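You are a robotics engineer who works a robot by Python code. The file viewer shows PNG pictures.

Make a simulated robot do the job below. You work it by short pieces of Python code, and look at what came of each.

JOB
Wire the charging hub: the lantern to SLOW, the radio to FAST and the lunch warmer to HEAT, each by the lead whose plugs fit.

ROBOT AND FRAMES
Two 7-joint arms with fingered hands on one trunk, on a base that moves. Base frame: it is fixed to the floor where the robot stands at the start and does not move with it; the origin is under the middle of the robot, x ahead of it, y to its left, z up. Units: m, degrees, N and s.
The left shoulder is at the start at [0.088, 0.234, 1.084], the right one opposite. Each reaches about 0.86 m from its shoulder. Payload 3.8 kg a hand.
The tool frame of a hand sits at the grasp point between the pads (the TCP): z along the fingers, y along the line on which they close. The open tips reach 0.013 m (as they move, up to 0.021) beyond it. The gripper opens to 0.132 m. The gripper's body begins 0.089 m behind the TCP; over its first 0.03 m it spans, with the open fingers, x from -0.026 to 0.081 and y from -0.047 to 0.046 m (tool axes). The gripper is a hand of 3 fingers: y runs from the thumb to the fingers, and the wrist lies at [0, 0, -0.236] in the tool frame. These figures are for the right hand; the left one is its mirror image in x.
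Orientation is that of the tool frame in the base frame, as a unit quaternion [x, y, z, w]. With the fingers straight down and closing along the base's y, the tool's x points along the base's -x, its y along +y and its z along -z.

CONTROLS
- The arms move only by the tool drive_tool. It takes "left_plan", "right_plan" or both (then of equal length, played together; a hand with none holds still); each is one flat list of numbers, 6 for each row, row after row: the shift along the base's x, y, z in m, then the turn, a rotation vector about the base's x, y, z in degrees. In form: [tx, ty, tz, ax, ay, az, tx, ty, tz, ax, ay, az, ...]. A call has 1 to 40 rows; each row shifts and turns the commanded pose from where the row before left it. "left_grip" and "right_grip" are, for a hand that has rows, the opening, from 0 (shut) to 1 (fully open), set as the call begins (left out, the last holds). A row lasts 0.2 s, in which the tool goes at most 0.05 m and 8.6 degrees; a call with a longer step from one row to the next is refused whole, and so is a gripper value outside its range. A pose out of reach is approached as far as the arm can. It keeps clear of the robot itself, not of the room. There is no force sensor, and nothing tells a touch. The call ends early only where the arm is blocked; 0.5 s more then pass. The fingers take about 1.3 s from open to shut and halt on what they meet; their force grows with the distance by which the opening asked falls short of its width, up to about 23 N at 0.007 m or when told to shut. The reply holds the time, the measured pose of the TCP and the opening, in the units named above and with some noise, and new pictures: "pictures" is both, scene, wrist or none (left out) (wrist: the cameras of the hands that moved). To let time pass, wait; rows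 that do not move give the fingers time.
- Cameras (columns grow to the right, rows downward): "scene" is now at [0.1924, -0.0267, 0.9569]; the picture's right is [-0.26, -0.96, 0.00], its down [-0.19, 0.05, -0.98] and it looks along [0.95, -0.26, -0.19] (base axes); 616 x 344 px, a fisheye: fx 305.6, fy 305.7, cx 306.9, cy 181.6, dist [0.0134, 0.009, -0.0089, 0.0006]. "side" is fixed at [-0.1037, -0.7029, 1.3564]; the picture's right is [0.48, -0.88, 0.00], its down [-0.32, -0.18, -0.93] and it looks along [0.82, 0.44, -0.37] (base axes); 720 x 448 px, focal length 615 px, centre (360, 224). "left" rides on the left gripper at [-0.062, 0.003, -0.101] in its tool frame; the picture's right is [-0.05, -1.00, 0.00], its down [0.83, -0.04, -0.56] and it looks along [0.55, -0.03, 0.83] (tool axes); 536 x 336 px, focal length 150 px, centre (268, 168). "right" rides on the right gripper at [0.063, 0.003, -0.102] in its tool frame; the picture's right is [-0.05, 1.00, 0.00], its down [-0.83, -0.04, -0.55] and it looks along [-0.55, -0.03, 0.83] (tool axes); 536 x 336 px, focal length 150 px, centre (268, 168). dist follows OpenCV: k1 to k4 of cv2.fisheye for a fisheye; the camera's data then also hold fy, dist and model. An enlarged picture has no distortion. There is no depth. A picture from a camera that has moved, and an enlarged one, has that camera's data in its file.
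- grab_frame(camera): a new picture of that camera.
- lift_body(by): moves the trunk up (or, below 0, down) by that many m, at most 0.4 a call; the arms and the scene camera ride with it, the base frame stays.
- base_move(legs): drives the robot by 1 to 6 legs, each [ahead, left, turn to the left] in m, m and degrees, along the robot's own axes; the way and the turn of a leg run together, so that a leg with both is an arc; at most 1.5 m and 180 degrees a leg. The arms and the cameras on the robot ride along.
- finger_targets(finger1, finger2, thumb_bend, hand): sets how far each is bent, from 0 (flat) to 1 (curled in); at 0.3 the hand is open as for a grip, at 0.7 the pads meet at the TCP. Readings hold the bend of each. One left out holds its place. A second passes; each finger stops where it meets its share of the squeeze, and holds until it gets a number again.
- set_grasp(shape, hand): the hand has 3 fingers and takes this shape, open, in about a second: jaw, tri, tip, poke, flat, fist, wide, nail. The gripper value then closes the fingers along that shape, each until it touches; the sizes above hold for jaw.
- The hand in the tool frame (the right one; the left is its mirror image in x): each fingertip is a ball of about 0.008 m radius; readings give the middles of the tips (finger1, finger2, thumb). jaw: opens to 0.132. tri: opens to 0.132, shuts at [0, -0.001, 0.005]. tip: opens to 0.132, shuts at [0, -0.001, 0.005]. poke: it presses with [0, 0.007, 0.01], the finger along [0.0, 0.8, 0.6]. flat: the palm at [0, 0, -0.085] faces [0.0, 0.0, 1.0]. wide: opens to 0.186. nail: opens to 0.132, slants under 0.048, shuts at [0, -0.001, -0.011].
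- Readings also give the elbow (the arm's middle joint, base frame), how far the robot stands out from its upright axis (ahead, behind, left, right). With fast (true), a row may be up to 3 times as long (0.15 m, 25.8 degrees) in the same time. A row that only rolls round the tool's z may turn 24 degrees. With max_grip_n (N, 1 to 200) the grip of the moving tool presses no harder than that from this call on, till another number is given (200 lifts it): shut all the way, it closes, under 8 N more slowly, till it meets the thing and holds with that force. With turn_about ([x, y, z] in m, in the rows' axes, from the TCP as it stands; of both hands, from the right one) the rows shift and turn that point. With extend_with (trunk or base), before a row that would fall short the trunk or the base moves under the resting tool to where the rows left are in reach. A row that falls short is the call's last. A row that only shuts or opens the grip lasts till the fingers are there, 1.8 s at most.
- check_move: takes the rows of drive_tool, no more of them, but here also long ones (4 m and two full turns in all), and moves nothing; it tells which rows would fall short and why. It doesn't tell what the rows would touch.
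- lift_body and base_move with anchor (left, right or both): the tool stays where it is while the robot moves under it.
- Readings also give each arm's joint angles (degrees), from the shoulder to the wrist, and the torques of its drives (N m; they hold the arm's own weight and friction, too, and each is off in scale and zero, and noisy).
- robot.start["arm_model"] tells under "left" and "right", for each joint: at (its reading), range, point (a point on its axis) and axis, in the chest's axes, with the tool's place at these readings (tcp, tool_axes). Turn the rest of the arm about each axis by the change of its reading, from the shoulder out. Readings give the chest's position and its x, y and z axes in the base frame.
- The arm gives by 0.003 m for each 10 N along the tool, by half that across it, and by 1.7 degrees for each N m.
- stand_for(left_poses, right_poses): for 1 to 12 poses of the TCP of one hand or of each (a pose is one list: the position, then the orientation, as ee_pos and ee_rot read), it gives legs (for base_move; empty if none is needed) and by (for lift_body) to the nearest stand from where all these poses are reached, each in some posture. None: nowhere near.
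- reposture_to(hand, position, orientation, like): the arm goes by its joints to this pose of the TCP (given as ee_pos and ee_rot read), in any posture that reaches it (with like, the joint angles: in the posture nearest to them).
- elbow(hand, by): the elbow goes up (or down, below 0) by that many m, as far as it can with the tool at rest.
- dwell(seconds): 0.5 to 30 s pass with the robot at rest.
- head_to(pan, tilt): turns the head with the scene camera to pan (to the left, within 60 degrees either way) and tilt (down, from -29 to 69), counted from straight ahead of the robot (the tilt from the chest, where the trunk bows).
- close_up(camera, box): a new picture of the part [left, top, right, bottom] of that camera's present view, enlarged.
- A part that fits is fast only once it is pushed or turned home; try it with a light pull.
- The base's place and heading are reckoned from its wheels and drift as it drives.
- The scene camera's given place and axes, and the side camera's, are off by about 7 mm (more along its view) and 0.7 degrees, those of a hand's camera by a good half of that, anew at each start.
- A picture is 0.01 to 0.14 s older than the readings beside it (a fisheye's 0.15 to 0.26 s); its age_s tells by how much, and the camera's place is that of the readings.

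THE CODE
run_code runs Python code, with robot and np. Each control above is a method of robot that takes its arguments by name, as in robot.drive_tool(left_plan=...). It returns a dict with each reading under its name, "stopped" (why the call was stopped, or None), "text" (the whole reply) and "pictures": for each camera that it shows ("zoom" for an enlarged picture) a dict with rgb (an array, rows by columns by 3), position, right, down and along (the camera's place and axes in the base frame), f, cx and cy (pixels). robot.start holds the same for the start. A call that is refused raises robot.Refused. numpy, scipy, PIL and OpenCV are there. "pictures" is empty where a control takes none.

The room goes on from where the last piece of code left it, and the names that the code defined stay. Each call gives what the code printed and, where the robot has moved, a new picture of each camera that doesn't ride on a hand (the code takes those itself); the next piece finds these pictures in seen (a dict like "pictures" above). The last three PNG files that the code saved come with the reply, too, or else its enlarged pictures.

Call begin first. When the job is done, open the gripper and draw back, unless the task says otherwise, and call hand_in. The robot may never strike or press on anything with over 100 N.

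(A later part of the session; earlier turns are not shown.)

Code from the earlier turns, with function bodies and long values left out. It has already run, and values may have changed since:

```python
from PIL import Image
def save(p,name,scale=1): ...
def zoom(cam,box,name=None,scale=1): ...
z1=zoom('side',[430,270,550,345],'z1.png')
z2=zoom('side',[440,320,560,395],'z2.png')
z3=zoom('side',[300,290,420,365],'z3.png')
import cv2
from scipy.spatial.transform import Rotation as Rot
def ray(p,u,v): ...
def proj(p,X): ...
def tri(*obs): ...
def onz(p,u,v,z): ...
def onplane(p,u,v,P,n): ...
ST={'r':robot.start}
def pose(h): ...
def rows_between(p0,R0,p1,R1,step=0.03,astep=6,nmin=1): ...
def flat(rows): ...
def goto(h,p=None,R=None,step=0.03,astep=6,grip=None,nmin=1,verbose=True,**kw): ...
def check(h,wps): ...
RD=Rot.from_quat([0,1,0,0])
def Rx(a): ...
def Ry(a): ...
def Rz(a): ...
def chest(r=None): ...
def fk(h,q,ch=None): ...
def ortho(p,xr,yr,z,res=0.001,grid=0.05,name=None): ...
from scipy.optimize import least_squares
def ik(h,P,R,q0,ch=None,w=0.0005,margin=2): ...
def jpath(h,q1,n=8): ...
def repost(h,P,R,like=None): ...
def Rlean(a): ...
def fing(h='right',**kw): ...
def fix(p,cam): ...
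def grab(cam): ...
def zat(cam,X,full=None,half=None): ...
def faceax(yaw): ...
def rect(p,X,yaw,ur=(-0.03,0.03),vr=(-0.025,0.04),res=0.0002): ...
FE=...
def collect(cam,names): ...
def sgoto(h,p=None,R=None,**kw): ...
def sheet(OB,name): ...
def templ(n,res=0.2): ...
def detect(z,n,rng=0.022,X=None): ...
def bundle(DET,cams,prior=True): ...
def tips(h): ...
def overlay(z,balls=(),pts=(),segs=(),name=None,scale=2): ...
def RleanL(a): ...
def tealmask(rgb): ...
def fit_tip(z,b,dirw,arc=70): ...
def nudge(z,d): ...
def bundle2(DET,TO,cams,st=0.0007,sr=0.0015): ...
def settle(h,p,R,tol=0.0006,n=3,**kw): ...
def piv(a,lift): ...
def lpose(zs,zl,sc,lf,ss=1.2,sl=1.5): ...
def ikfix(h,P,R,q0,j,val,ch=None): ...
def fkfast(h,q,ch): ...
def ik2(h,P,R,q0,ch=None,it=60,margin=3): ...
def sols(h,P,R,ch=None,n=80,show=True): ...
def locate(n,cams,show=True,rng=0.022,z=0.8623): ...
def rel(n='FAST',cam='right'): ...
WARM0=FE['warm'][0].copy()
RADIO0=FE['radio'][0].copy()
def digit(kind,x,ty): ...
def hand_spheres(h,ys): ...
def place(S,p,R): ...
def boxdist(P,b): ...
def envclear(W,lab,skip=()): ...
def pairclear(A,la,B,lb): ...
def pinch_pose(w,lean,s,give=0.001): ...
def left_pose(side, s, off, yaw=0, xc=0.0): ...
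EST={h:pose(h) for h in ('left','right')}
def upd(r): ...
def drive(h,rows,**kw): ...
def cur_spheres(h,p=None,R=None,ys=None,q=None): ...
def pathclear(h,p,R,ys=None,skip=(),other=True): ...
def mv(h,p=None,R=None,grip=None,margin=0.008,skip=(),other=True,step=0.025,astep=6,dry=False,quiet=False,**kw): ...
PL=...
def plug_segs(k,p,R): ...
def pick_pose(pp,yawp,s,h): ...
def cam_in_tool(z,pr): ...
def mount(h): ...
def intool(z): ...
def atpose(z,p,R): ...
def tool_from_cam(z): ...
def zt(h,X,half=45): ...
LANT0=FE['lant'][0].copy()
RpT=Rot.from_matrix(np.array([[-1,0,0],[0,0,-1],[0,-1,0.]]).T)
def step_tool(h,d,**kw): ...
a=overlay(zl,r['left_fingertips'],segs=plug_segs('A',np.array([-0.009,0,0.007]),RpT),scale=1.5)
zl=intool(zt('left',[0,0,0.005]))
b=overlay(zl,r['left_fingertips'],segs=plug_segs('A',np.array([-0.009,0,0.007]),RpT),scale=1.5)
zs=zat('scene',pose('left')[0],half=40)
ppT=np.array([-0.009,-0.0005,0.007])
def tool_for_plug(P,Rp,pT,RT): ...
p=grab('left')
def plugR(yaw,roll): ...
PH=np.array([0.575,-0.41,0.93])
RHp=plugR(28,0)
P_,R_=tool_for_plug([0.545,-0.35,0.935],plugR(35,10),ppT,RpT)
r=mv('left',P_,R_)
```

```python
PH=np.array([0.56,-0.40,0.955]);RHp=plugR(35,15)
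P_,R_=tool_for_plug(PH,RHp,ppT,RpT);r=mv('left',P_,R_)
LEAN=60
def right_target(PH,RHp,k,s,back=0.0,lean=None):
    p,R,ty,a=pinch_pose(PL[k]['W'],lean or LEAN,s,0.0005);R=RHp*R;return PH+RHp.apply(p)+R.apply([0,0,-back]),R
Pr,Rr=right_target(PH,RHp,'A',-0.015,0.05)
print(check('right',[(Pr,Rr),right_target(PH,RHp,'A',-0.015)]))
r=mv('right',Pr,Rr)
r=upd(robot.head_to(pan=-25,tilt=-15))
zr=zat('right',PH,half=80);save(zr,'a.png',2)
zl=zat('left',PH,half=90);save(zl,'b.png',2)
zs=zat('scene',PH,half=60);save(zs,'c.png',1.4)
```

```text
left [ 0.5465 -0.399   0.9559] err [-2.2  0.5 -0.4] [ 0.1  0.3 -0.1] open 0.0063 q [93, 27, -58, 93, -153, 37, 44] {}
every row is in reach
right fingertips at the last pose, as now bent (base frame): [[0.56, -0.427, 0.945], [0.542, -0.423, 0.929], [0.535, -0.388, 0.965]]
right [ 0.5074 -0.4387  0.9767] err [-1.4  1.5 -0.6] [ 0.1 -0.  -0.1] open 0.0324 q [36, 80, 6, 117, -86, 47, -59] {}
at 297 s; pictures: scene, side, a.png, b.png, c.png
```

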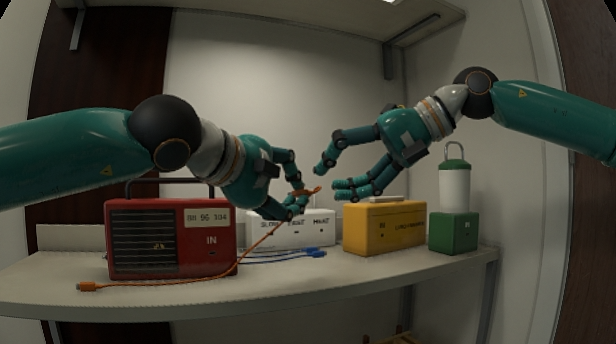

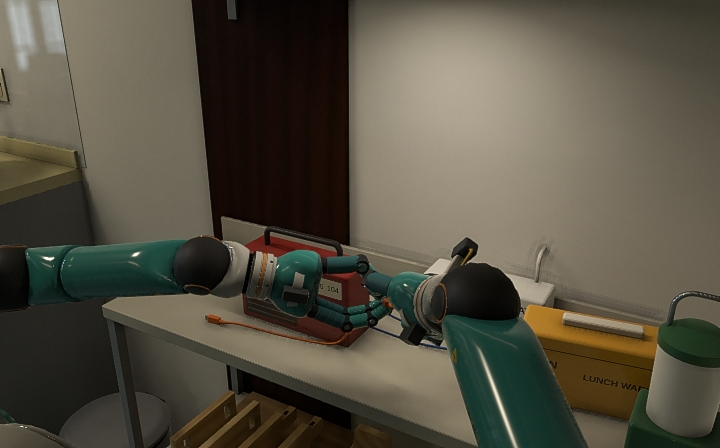

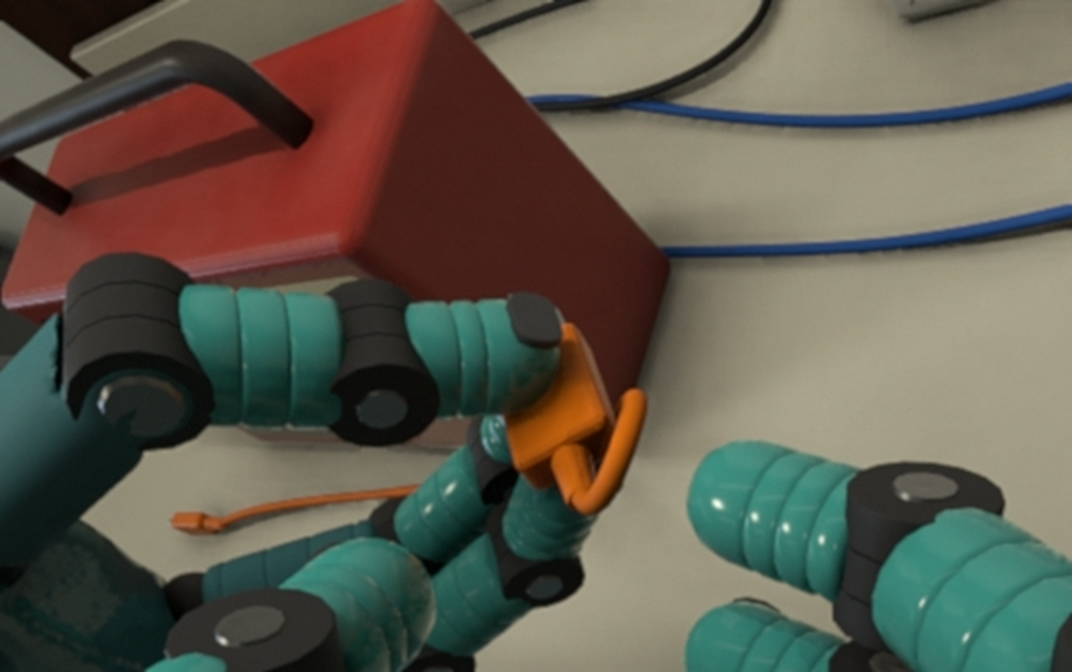

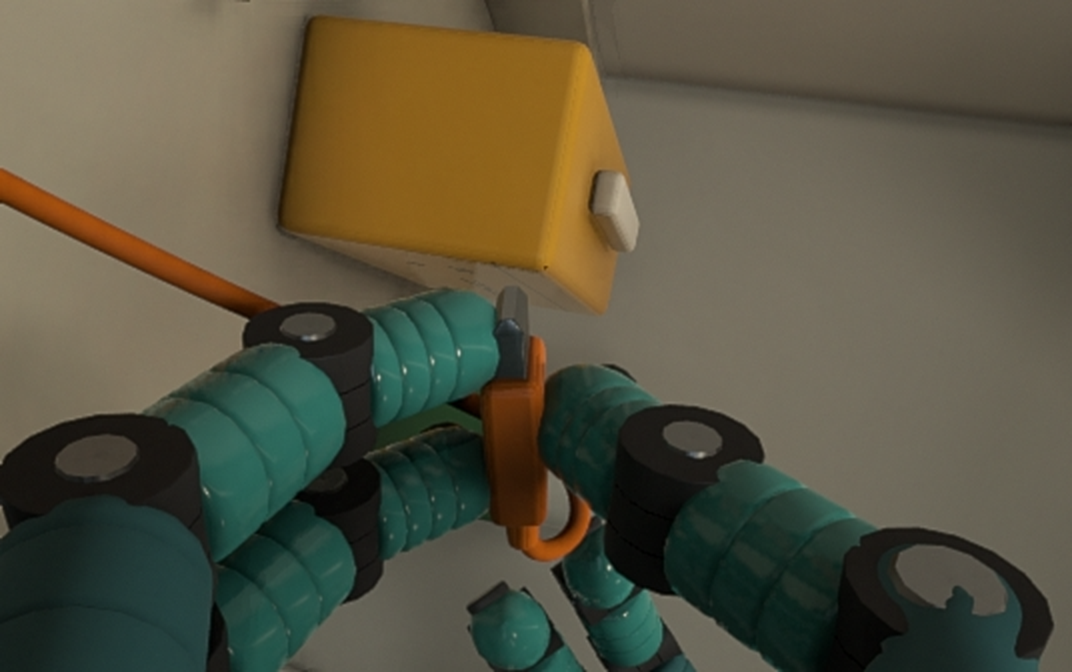

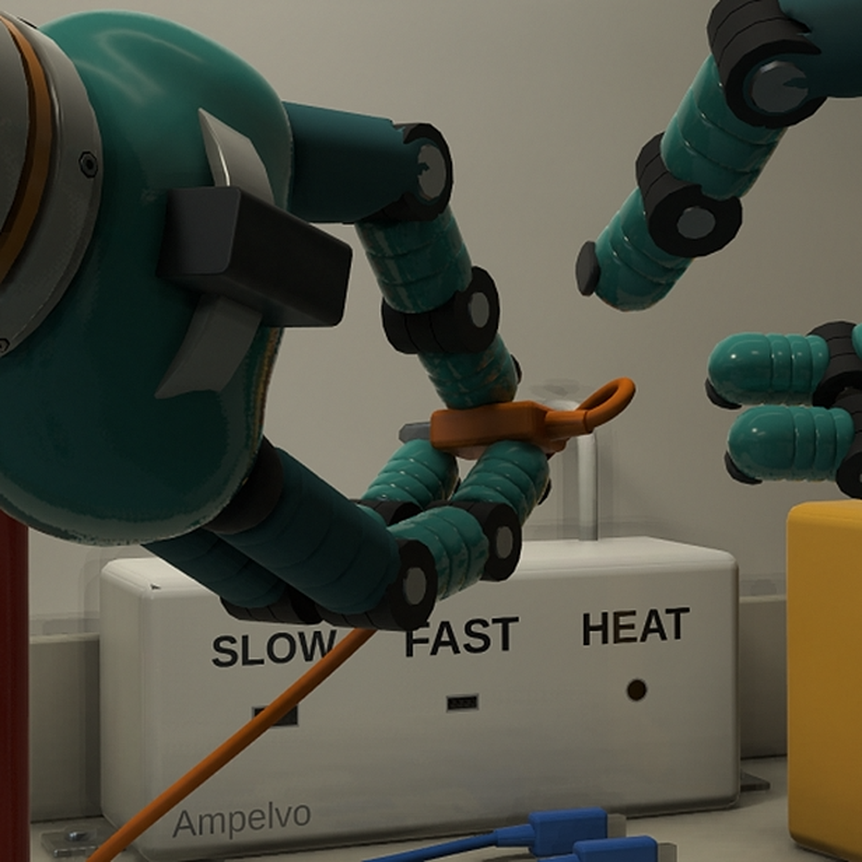

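```python
def plug_world(h,pT,RT,est=True):
    p,R=EST[h] if est else pose(h);return p+R.apply(pT),R*RT
Pw,Rw=plug_world('left',ppT,RpT);print(Pw,PH)
zr=zat('right',PH,half=45);zl=intool(zt('left',[0,0,0.005]));zs=zat('scene',PH,half=28)
overlay(zr,segs=plug_segs('A',Pw,Rw),name='a.png');overlay(zl,segs=plug_segs('A',ppT,RpT),name='b.png');overlay(zs,segs=plug_segs('A',Pw,Rw),name='c.png',scale=1.4)
print(ST['r']['left_fingertips'])
```

```text
[ 0.5593 -0.3999  0.9549] [ 0.56  -0.4    0.955]
[[-0.0127, 0.0102, 0.0048], [0.0125, 0.0082, 0.0035], [0.0006, -0.0112, 0.0035]]
at 297 s; pictures: a.png, b.png, c.png
```

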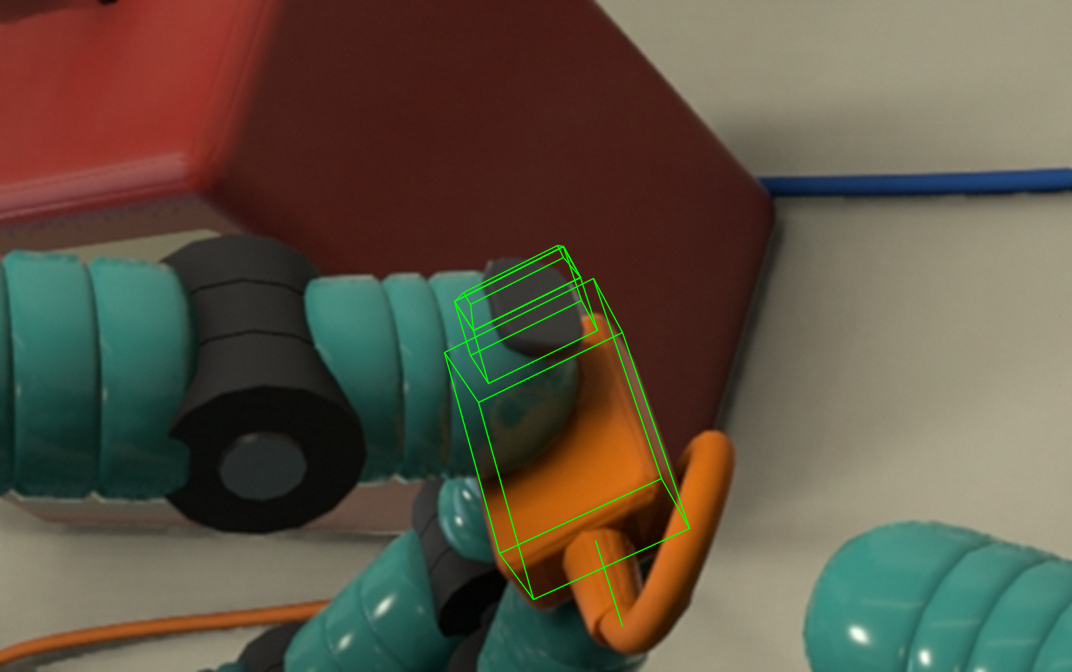

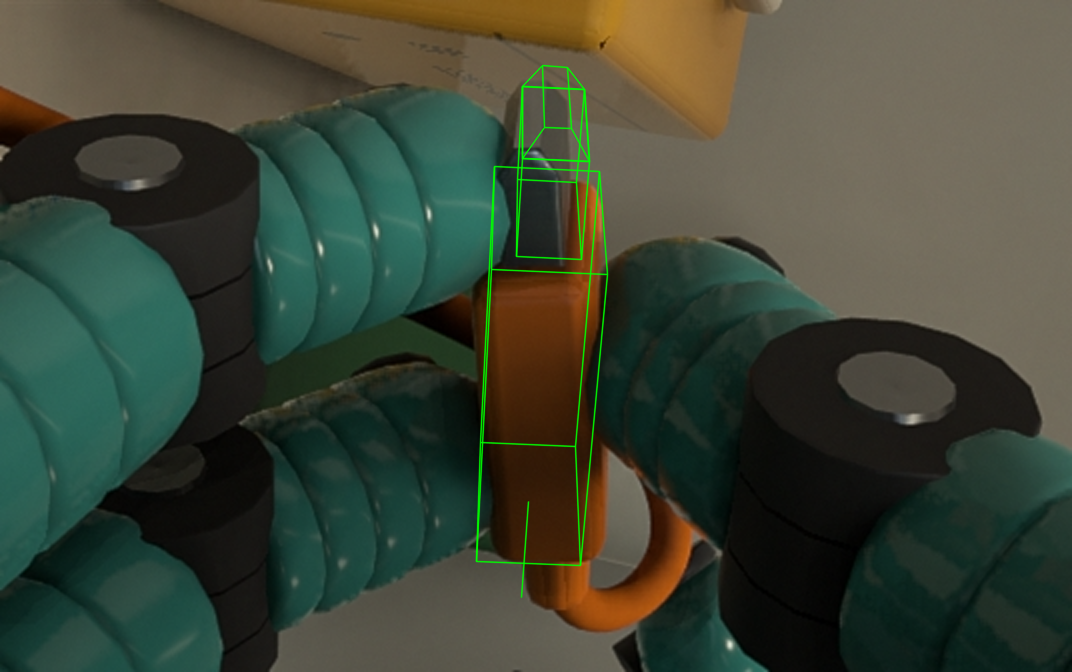

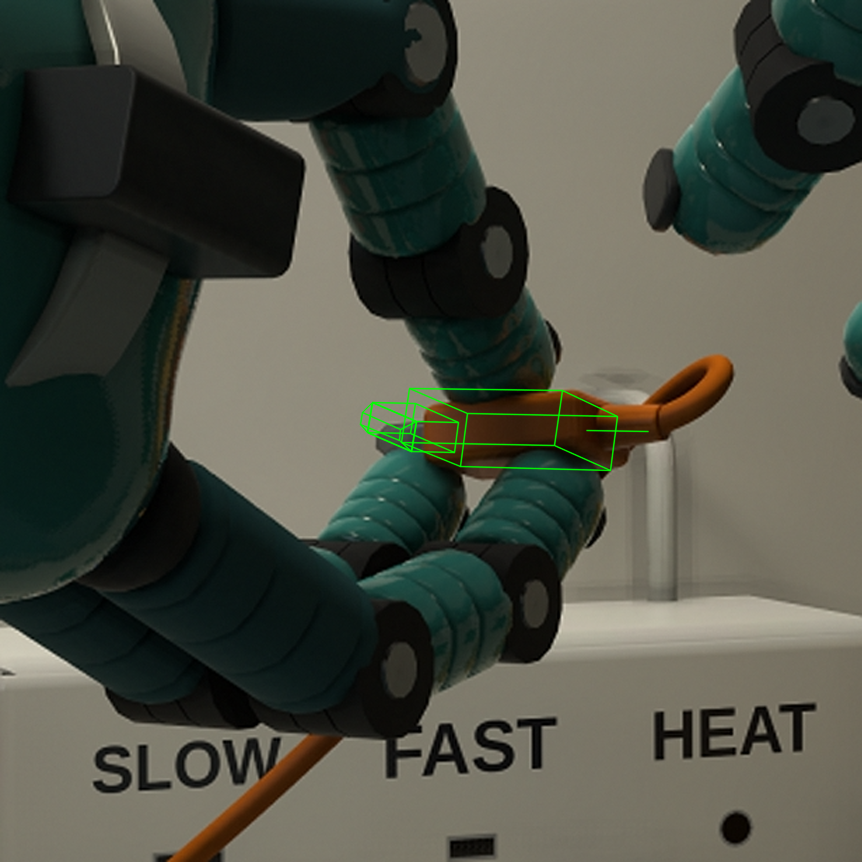

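```python
r=mv('right',[0.45,-0.55,1.0],Rz(20)*Rlean(60))
r=drive('left',[[0]*6],left_grip=0.0,max_grip_n=18)
P_,R_=tool_for_plug([0.55,-0.27,1.10],plugR(40,15),ppT,RpT);r=mv('left',P_,R_)
r=upd(robot.head_to(pan=0,tilt=-29));save(r['pictures']['scene'],'a.png',1.5)
P_,R_=tool_for_plug([0.55,-0.20,1.24],plugR(40,15),ppT,RpT);r=mv('left',P_,R_)
r=upd(robot.dwell(seconds=1.5))
p=grab('left');save(p,'b.png',1.5)
zl=intool(zt('left',[0,0,0.005],70));overlay(zl,segs=plug_segs('A',ppT,RpT),name='c.png')
```

```text
right [ 0.4488 -0.5519  0.9997] err [-1.2 -1.9 -0.3] [ 0.   0.1 -0. ] open 0.0324 q [5, 75, 43, 129, -102, 56, -77] {}
left [ 0.5373 -0.2714  1.0993] err [-1.4 -0.9 -2. ] [ 0.   0.1 -0.1] open 0.0047 q [100, 48, -47, 112, -134, 50, 44] {}
left [ 0.5393 -0.2018  1.2407] err [ 0.6 -1.3 -0.6] [ 0.   0.1 -0.1] open 0.0047 q [114, 59, -40, 104, -106, 54, 30] {}
at 307 s; pictures: scene, side, a.png, b.png, c.png
```

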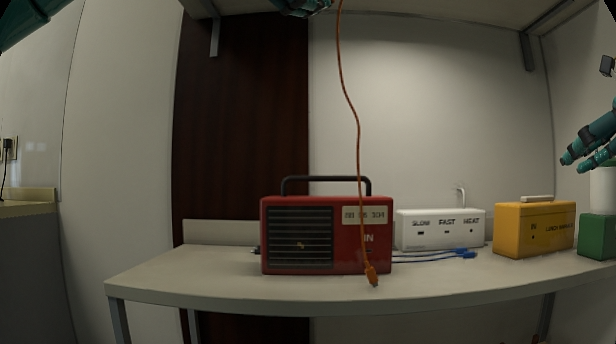

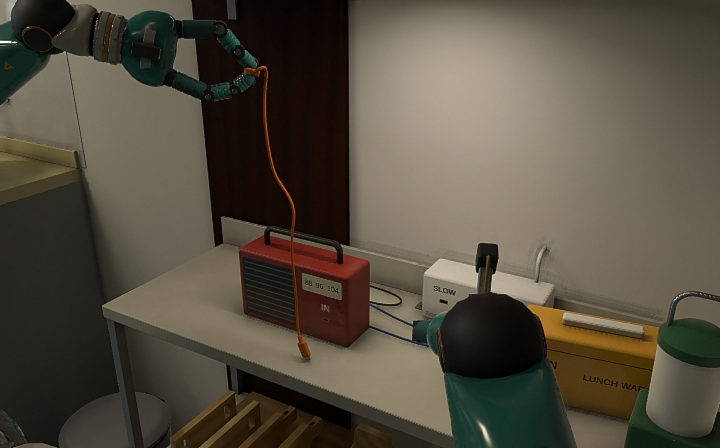

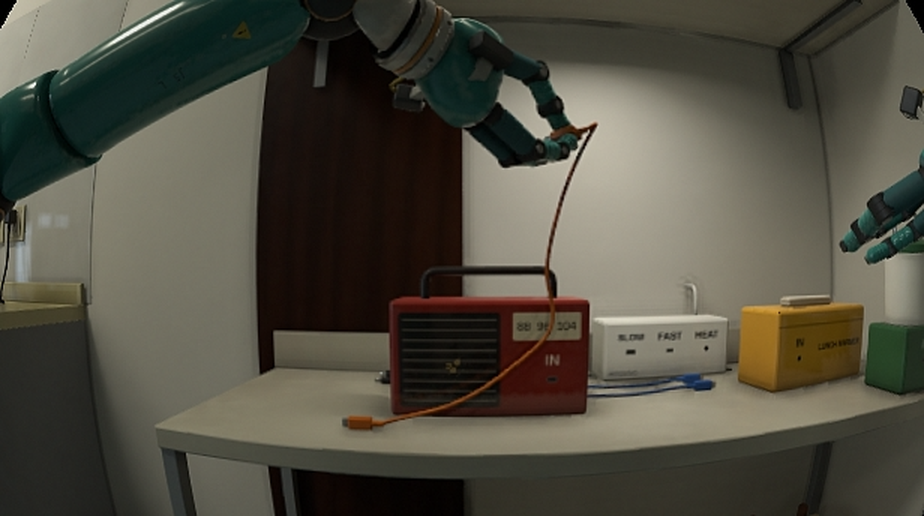

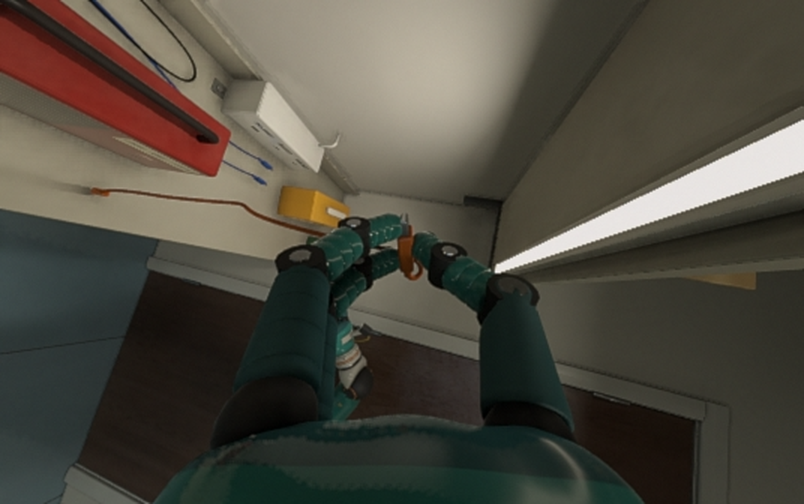

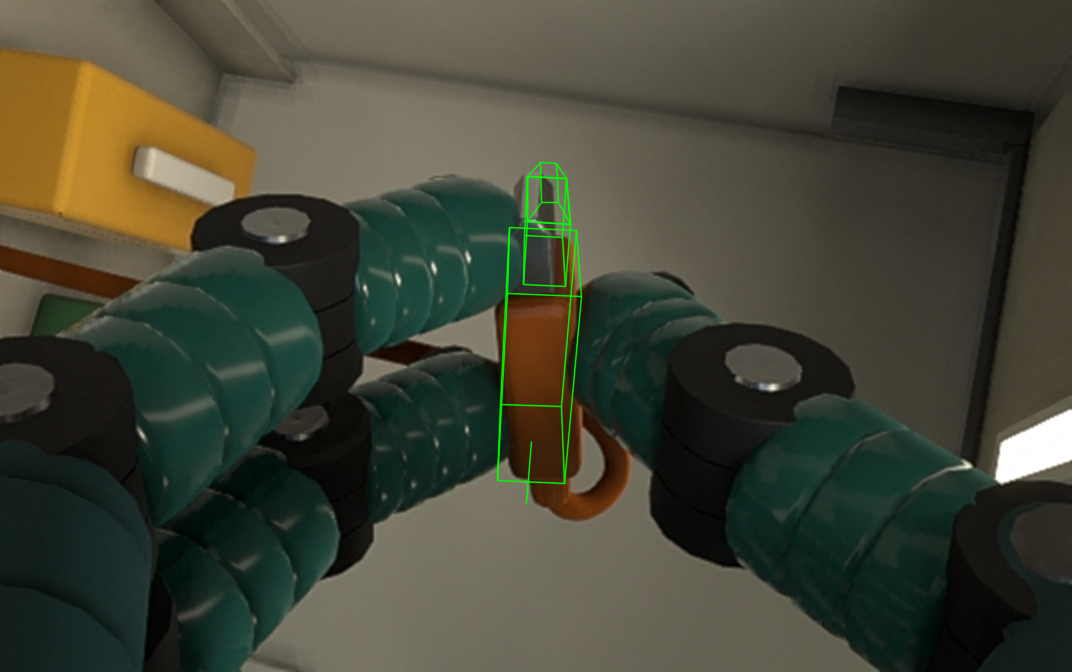

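```python
P_,R_=tool_for_plug([0.53,-0.22,1.25],plugR(40,15)*Ry(-70),ppT,RpT);r=mv('left',P_,R_,astep=8)
r=upd(robot.dwell(seconds=2))
zl=intool(zt('left',[0,0,0.005],70));overlay(zl,segs=plug_segs('A',ppT,RpT),name='c.png')
z=zoom('side',[200,20,380,132],'a.png',1.3)
```

```text
left [ 0.5225 -0.2141  1.2444] err [0.3 0.7 0.9] [-0.   0.  -0.1] open 0.0047 q [120, 62, -48, 107, -106, 50, -34] {}
at 311 s; pictures: scene, side, c.png, a.png
```

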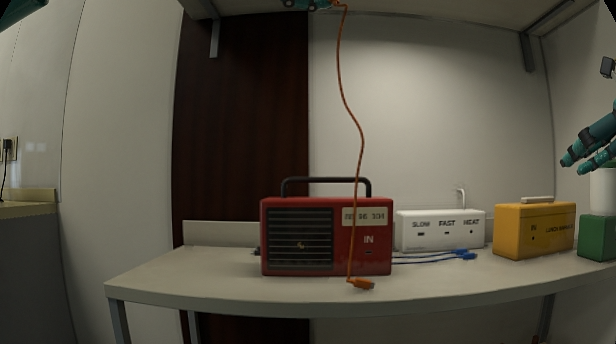

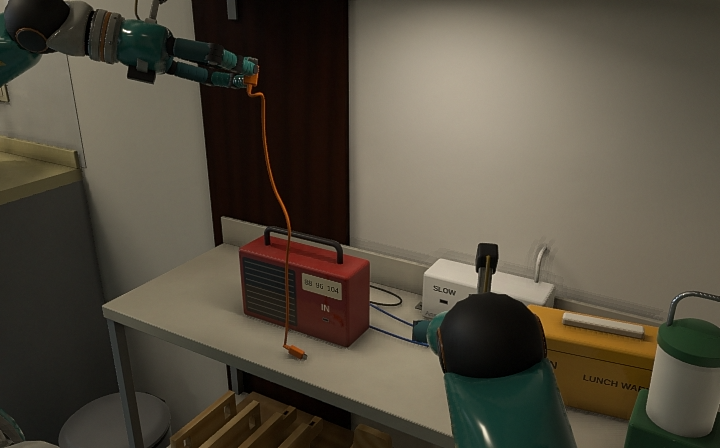

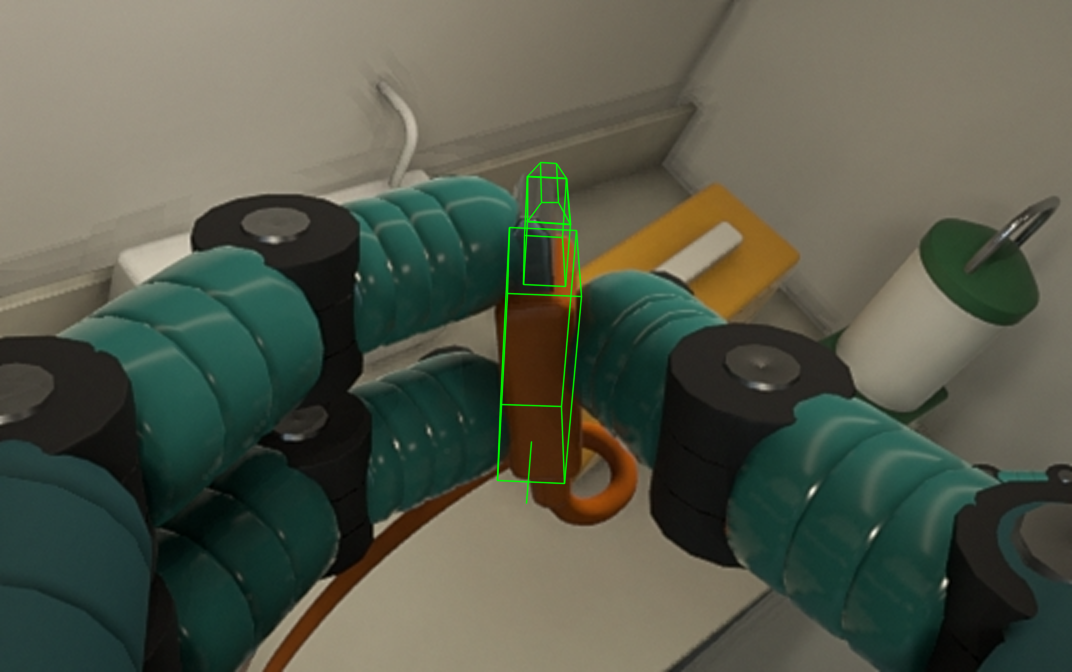

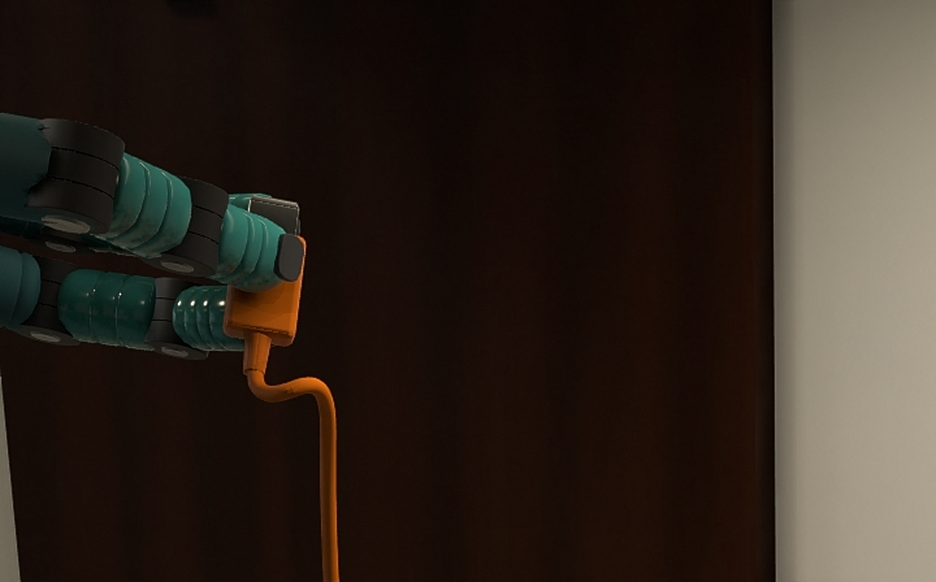

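```python
P_,R_=tool_for_plug([0.505,-0.22,1.295],plugR(40,15)*Ry(-80),ppT,RpT);r=mv('left',P_,R_,astep=8)
ims=[]
for i in range(3):
    r=upd(robot.dwell(seconds=1.5))
    ims.append(cv2.resize(zoom('side',[170,10,400,400])['rgb'],None,fx=1,fy=1))
print([i.shape for i in ims])
Image.fromarray(np.hstack(ims)).save('b.png')
zl=intool(zt('left',[0,0,0.005],70));overlay(zl,segs=plug_segs('A',ppT,RpT),name='c.png')
z=zoom('side',[180,10,330,104],'a.png',1.3)
```

```text
left [ 0.4984 -0.2131  1.2894] err [0.1 0.6 1.2] [-0.1 -0.1  0.1] open 0.0047 q [126, 63, -47, 106, -102, 54, -43] {}
[(448, 720, 3), (448, 720, 3), (448, 720, 3)]
at 318 s; pictures: scene, side, c.png, a.png
```

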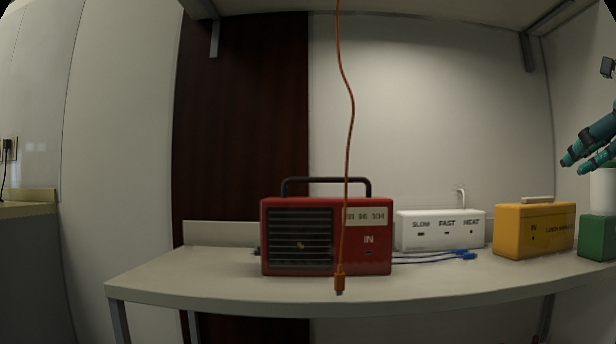

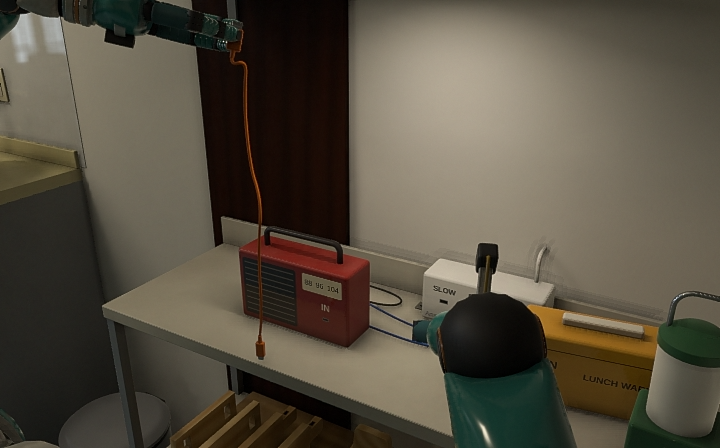

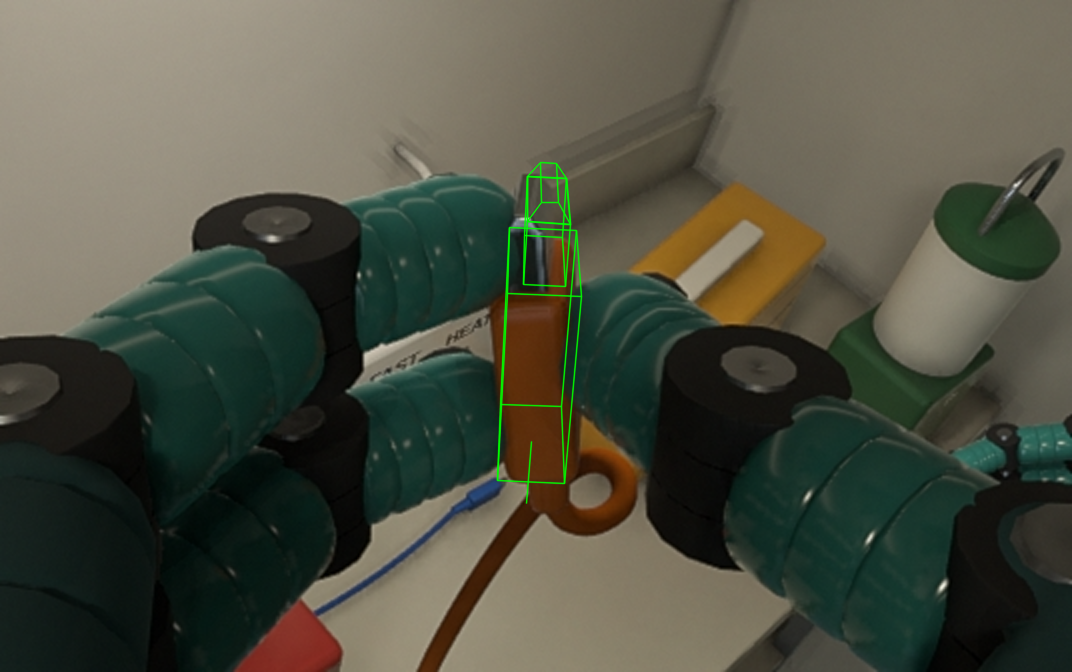

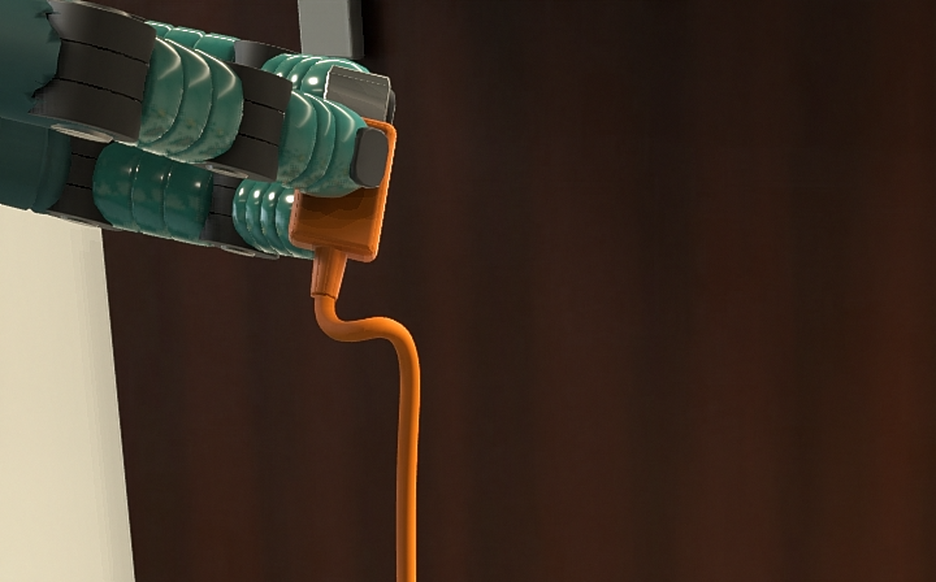

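```python
S=grab('scene');D=grab('side')
X=tri((S,340,284),(D,261,350));print(X)
zs=zat('scene',X[0],half=25);zd=zat('side',X[0],half=60)
Image.fromarray(np.hstack([zs['rgb'][84:532],zd['rgb']])).save('a.png')
# calibrate the side camera from the sockets (start pictures and now)
DD=[]
for n,zz,X0 in [('radio',z3,RADIO0),('lant',z3,LANT0),('warm',z2,WARM0),('FAST',z1,FE['FAST'][0])]:
    print(n,type(zz),zz['f'],zz['cx'])
```

```text
(array([ 0.4911, -0.2197,  0.8545]), array([0.007, 0.007]))
radio <class 'dict'> 3676.2 360.0
lant <class 'dict'> 3676.2 360.0
warm <class 'dict'> 3676.2 -476.3
FAST <class 'dict'> 3676.2 -416.5
at 318 s; pictures: a.png
```

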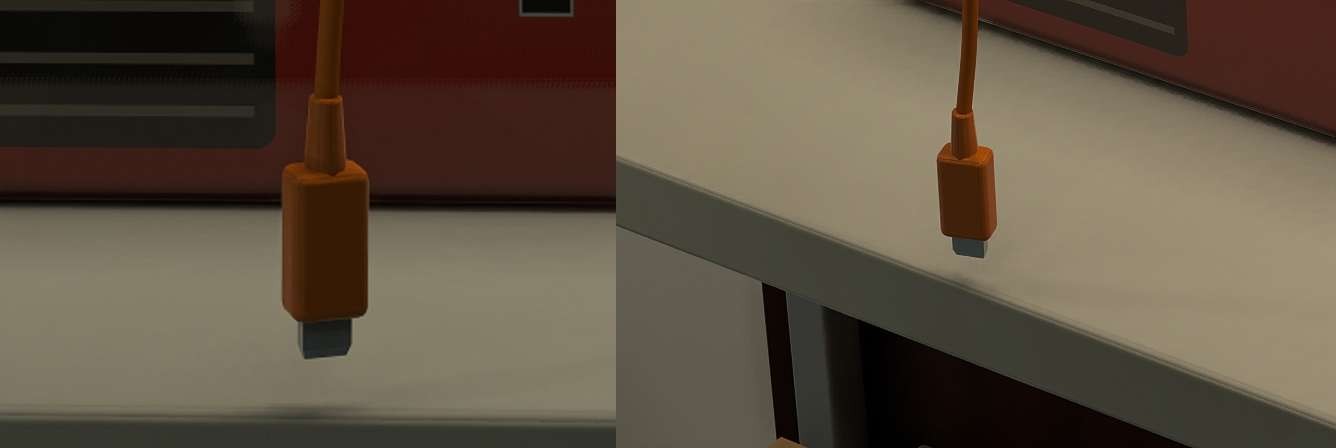

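```python
def lplug(P,R,**kw):
    P_,R_=tool_for_plug(P,R,ppT,RpT);return mv('left',P_,R_,**kw)
Rup=plugR(40,15)*Ry(-80)
r=lplug([0.548,-0.06,1.292],Rup,step=0.015);r=upd(robot.dwell(seconds=1))
r=lplug([0.548,-0.07,1.27],Rup,step=0.01)
r=lplug([0.552,-0.15,1.205],Rup,step=0.012)
save(grab('scene'),'a.png',1.5)
r=lplug([0.555,-0.27,1.09],plugR(38,15)*Ry(-50),step=0.015)
save(grab('scene'),'b.png',1.5)
PH=np.array([0.565,-0.40,0.965]);RHp=plugR(35,15)
r=lplug(PH,RHp,step=0.015)
r=upd(robot.head_to(pan=-15,tilt=-15))
zs=zat('scene',PH,half=60);save(zs,'c.png',1.4)
```

```text
left [ 0.5437 -0.0524  1.2846] err [ 2.4  1.3 -0.6] [-0.1 -0.1  0. ] open 0.0056 q [112, 80, -37, 98, -76, 52, -75] {}
left [ 0.5415 -0.0636  1.2629] err [ 0.2  0.1 -0.3] [-0.1 -0.1  0.2] open 0.0056 q [109, 80, -38, 102, -78, 49, -73] {}
left [ 0.5441 -0.1444  1.1976] err [-1.2 -0.7 -0.6] [-0.1 -0.1  0.2] open 0.0055 q [108, 72, -46, 110, -99, 42, -54] {}
left [ 0.5446 -0.2665  1.0862] err [-0.8  0.   1.4] [-0.2 -0.2 -0.2] open 0.0056 q [99, 50, -48, 111, -131, 45, -10] {}
left [ 0.5536 -0.4015  0.9659] err [-0.1 -2.  -0.4] [-0.3 -0.1 -0.1] open 0.0056 q [84, 17, -42, 91, -150, 44, 23] {}
at 334 s; pictures: scene, side, a.png, b.png, c.png
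```

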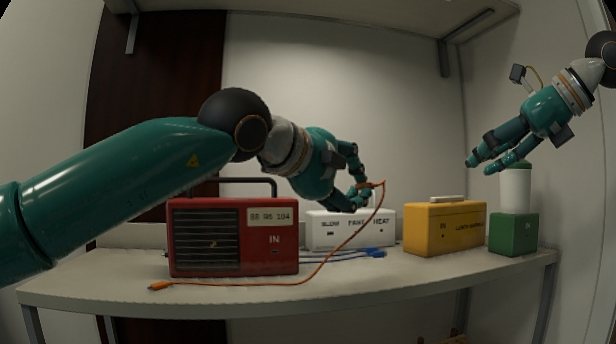

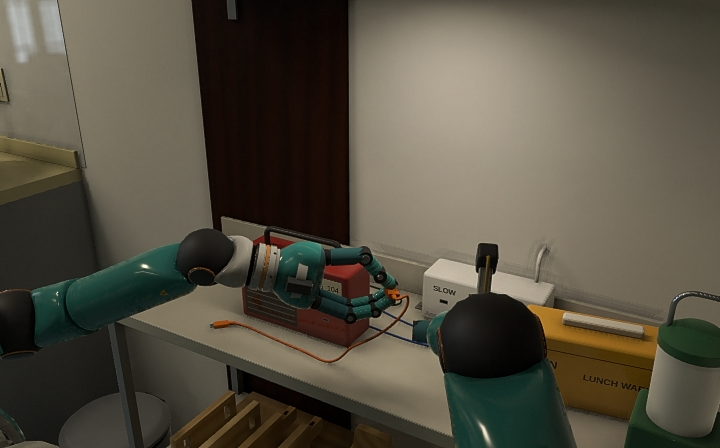

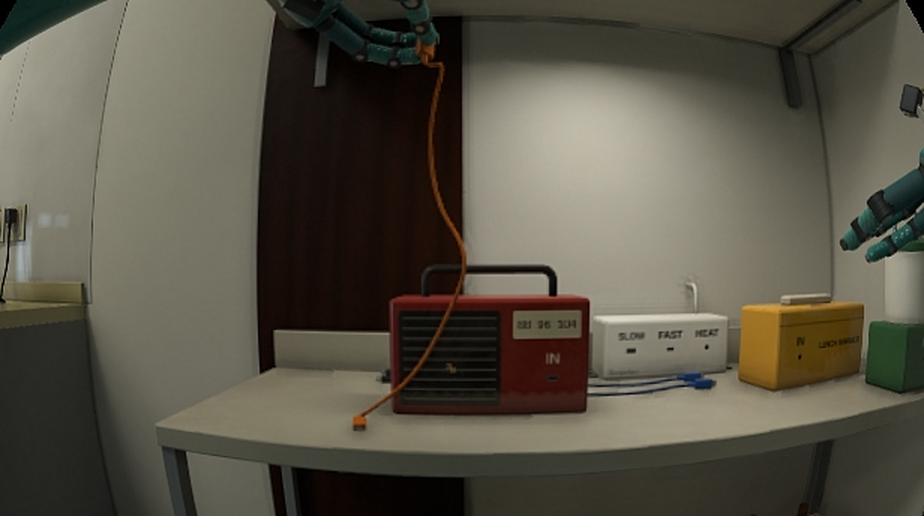

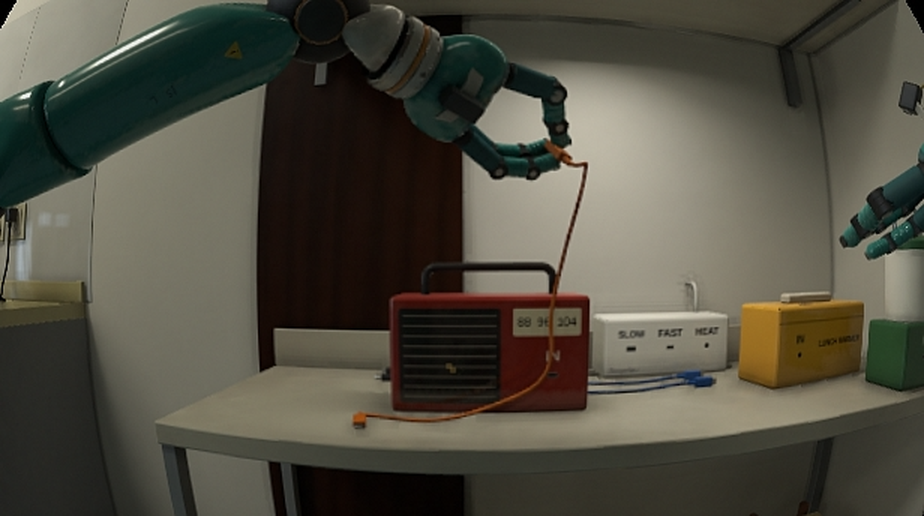

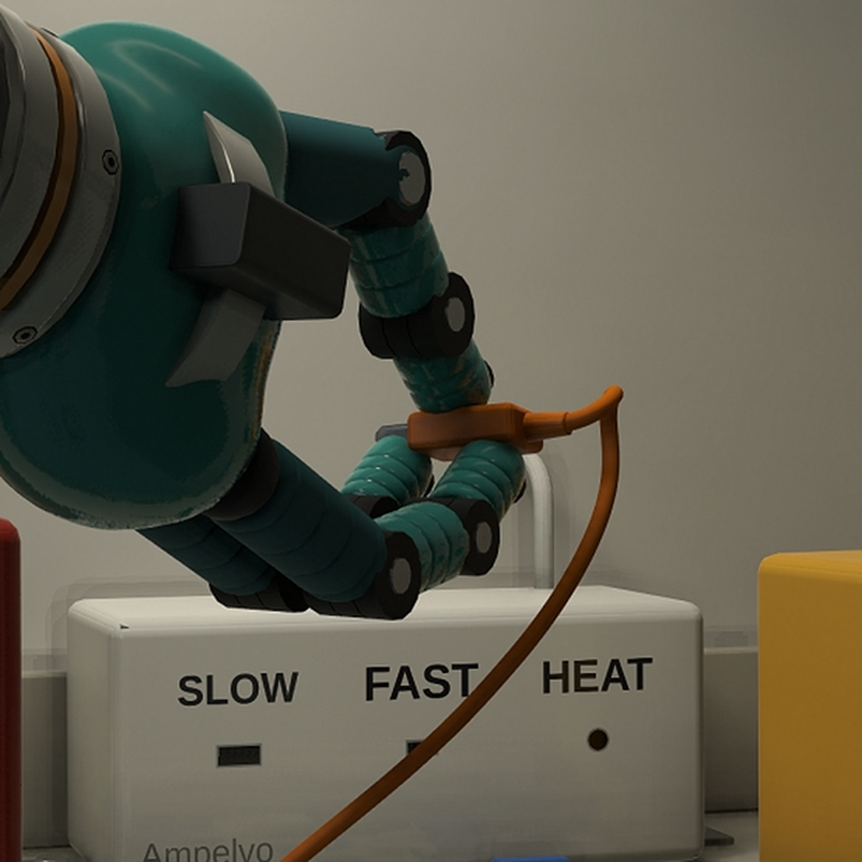

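```python
def colmask(rgb,col):
    a=cv2.GaussianBlur(rgb,(0,0),0.7).astype(np.float32)+1;R_,G_,B_=a[...,0],a[...,1],a[...,2]
    if col=='orange': return (R_>1.45*G_)&(G_>1.55*B_)&(R_>30)
    if col=='blue': return (B_>1.45*R_)&(B_>1.2*G_)&(B_>25)
    if col=='black': return (a.max(2)<62)&(a.max(2)-a.min(2)<14)
def plug_pts(k):
    m=PL[k];d=np.array([[np.cos(a)*np.cos(b),np.sin(a)*np.cos(b),np.sin(b)] for a in np.radians(np.arange(0,360,30)) for b in np.radians([-60,-30,0,30,60])]+[[0,0,1],[0,0,-1]])
    an=np.radians(np.arange(0,360,15));ring=lambda x,r:np.c_[np.full(len(an),x),r*np.cos(an),r*np.sin(an)]
    if m.get('round'):
        body=np.vstack([ring(-0.0005,m['W']/2),ring(0,m['W']/2-0.0005),ring(-m['L']+0.0005,m['W']/2),ring(-m['L'],m['W']/2-0.0005)])
        shell=np.vstack([ring(0,m['sw']/2),ring(m['sl']-m['ch'],m['sw']/2),ring(m['sl'],m['tw']/2)])
    else:
        r=0.0016;body=np.vstack([np.array([x,y,z])+r*d for x in (-r,-m['L']+r) for y in (-m['W']/2+r,m['W']/2-r) for z in (-m['T']/2+r,m['T']/2-r)])
        shell=np.array([[x,a*w/2,b*t/2] for x,w,t in [(0,m['sw'],m['st']),(m['sl']-m['ch'],m['sw'],m['st']),(m['sl'],m['tw'],m['tt'])] for a in (1,-1) for b in (1,-1)])
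    return body,np.vstack([ring(-m['L'],0.0031),ring(-m['L']-m['rl'],0.0023)]),shell
def hull(z,X):
    uv=proj(z,X);return uv[cv2.convexHull(uv.astype(np.float32),returnPoints=False)[:,0]]
def sdist(H,P):
    E=np.roll(H,-1,0)-H;L=np.linalg.norm(E,axis=1);ok=L>1e-6;N=np.c_[E[:,1],-E[:,0]][ok]/L[ok,None];H=H[ok]
    N*=np.sign(((H-H.mean(0))*N).sum(1))[:,None];return (P@N.T-(H*N).sum(1)).max(1)
def fit_plug(k,col,views,P0,R0,pts=(),sp=0.003,sr=0.15,show=None):
    """views: list of (picture, sigma of its offset). pts: (view index, point in plug frame, u, v)"""
    body,rel,shell=plug_pts(k);data=[]
    for z,sg in views:
        m=colmask(z['rgb'],col).astype(np.uint8);m=cv2.morphologyEx(m,cv2.MORPH_CLOSE,np.ones((3,3),np.uint8))
        a=z['rgb'].astype(int);occ=tealmask(z['rgb'])|((a.max(2)<38)&(m==0));occ=cv2.dilate(occ.astype(np.uint8),np.ones((7,7),np.uint8))>0
        C=np.vstack([c[:,0] for c in cv2.findContours(m,cv2.RETR_EXTERNAL,cv2.CHAIN_APPROX_NONE)[0]]);C=C[(C[:,0]>1)&(C[:,1]>1)&(C[:,0]<m.shape[1]-2)&(C[:,1]<m.shape[0]-2)][::2]
        sc=((P0-z['position'])@z['along'])/z['f']*1000
        d=np.minimum(sdist(hull(z,P0+R0.apply(body)),C),sdist(hull(z,P0+R0.apply(rel)),C))*sc;C=C[d<4.5]
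        data.append((C+0.5,occ[C[:,1],C[:,0]],sc))
    def unpack(x):
        return P0+x[:3],Rot.from_rotvec(x[3:6])*R0,[nudge(z,np.r_[x[6+3*i:9+3*i],0,0,0]) for i,(z,sg) in enumerate(views)]
    def f(x,fs):
        P,R,Z=unpack(x);out=[]
        for z,(C,oc,sc) in zip(Z,data):
            d=np.minimum(sdist(hull(z,P+R.apply(body)),C),sdist(hull(z,P+R.apply(rel)),C))*sc+0.5*sc
            ins=sdist(hull(z,P+R.apply(shell)),C)*sc<0.4
            d=np.where(oc|ins,np.maximum(d,0),d);out+=list(np.sign(d)*np.sqrt(np.log1p((d/fs)**2))*0.45)
        for i,X,u,v in pts: out+=list((proj(Z[i],P+R.apply(X))-[u,v])*data[i][2]/0.15)
        out+=list(x[:3]/sp)+list(x[3:6]/sr)
        for i,(z,sg) in enumerate(views): out+=list(x[6+3*i:9+3*i]/max(sg,1e-5))
        return np.array(out)
    x=np.zeros(6+3*len(views))
    for fs in (2.5,1.0,0.3): x=least_squares(f,x,args=(fs,),x_scale=[0.001]*3+[0.05]*3+[0.001]*3*len(views),max_nfev=12,diff_step=None).x
    P,R,Z=unpack(x)
    if show:
        ims=[]
        for z in Z:
            im=overlay(z,segs=plug_segs(k,P,R)[12:],scale=1.5)
            for X in (body,rel): cv2.polylines(im,[(hull(z,P+R.apply(X))*1.5).astype(np.int32)],True,(0,255,255),1,cv2.LINE_AA)
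            c=(proj(z,P+R.apply([-0.012,0,0]))*1.5).astype(int);hh=250;x0=int(np.clip(c[0]-hh,0,im.shape[1]-2*hh));y0=int(np.clip(c[1]-hh,0,im.shape[0]-2*hh))
            ims.append(im[y0:y0+2*hh,x0:x0+2*hh])
        Image.fromarray(np.hstack(ims)).save(show)
    return P,R,[x[6+3*i:9+3*i] for i in range(len(views))]
def hv(h,X,half=45):
    """picture of a hand camera aimed at world point X, placed at the estimated tool pose"""
    p,R=EST[h];return atpose(zt(h,R.inv().apply(np.array(X)-p),half),p,R)
def inhand(h,P,R):
    p,Rh=EST[h];return Rh.inv().apply(P-p),Rh.inv()*R
Pr,Rr=right_target(PH,RHp,'A',-0.016,0.05);r=mv('right',Pr,Rr)
Pw,Rw=plug_world('left',ppT+[0.0015,0,0],RpT*Ry(5));c=Pw+Rw.apply([-0.012,0,0])
V=[(hv('left',c),0),(hv('right',c),0.001),(zat('scene',c,half=26),0.0015)]
Pw,Rw,off=fit_plug('A','orange',V,Pw,Rw,show='a.png')
pT,RT=inhand('left',Pw,Rw);print(pT*1000,(RpT.inv()*RT).as_rotvec(degrees=True),np.array(off)*1000)
save(hv('right',c,70),'b.png',2)
```

```text
right [ 0.5154 -0.4419  0.9867] err [ 2.4 -1.1 -0.6] [ 0.1  0.1 -0.3] open 0.0324 q [38, 84, 3, 116, -83, 44, -60] {}
[-7.4079  0.3592  6.2555] [-5.6405  5.8635  2.6518] [[-0.0002 -0.0001 -0.0001]
 [ 1.7601  0.2591  0.0818]
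 [ 1.2122  0.6839  1.283 ]]
at 335 s; pictures: scene, side, a.png, b.png
```

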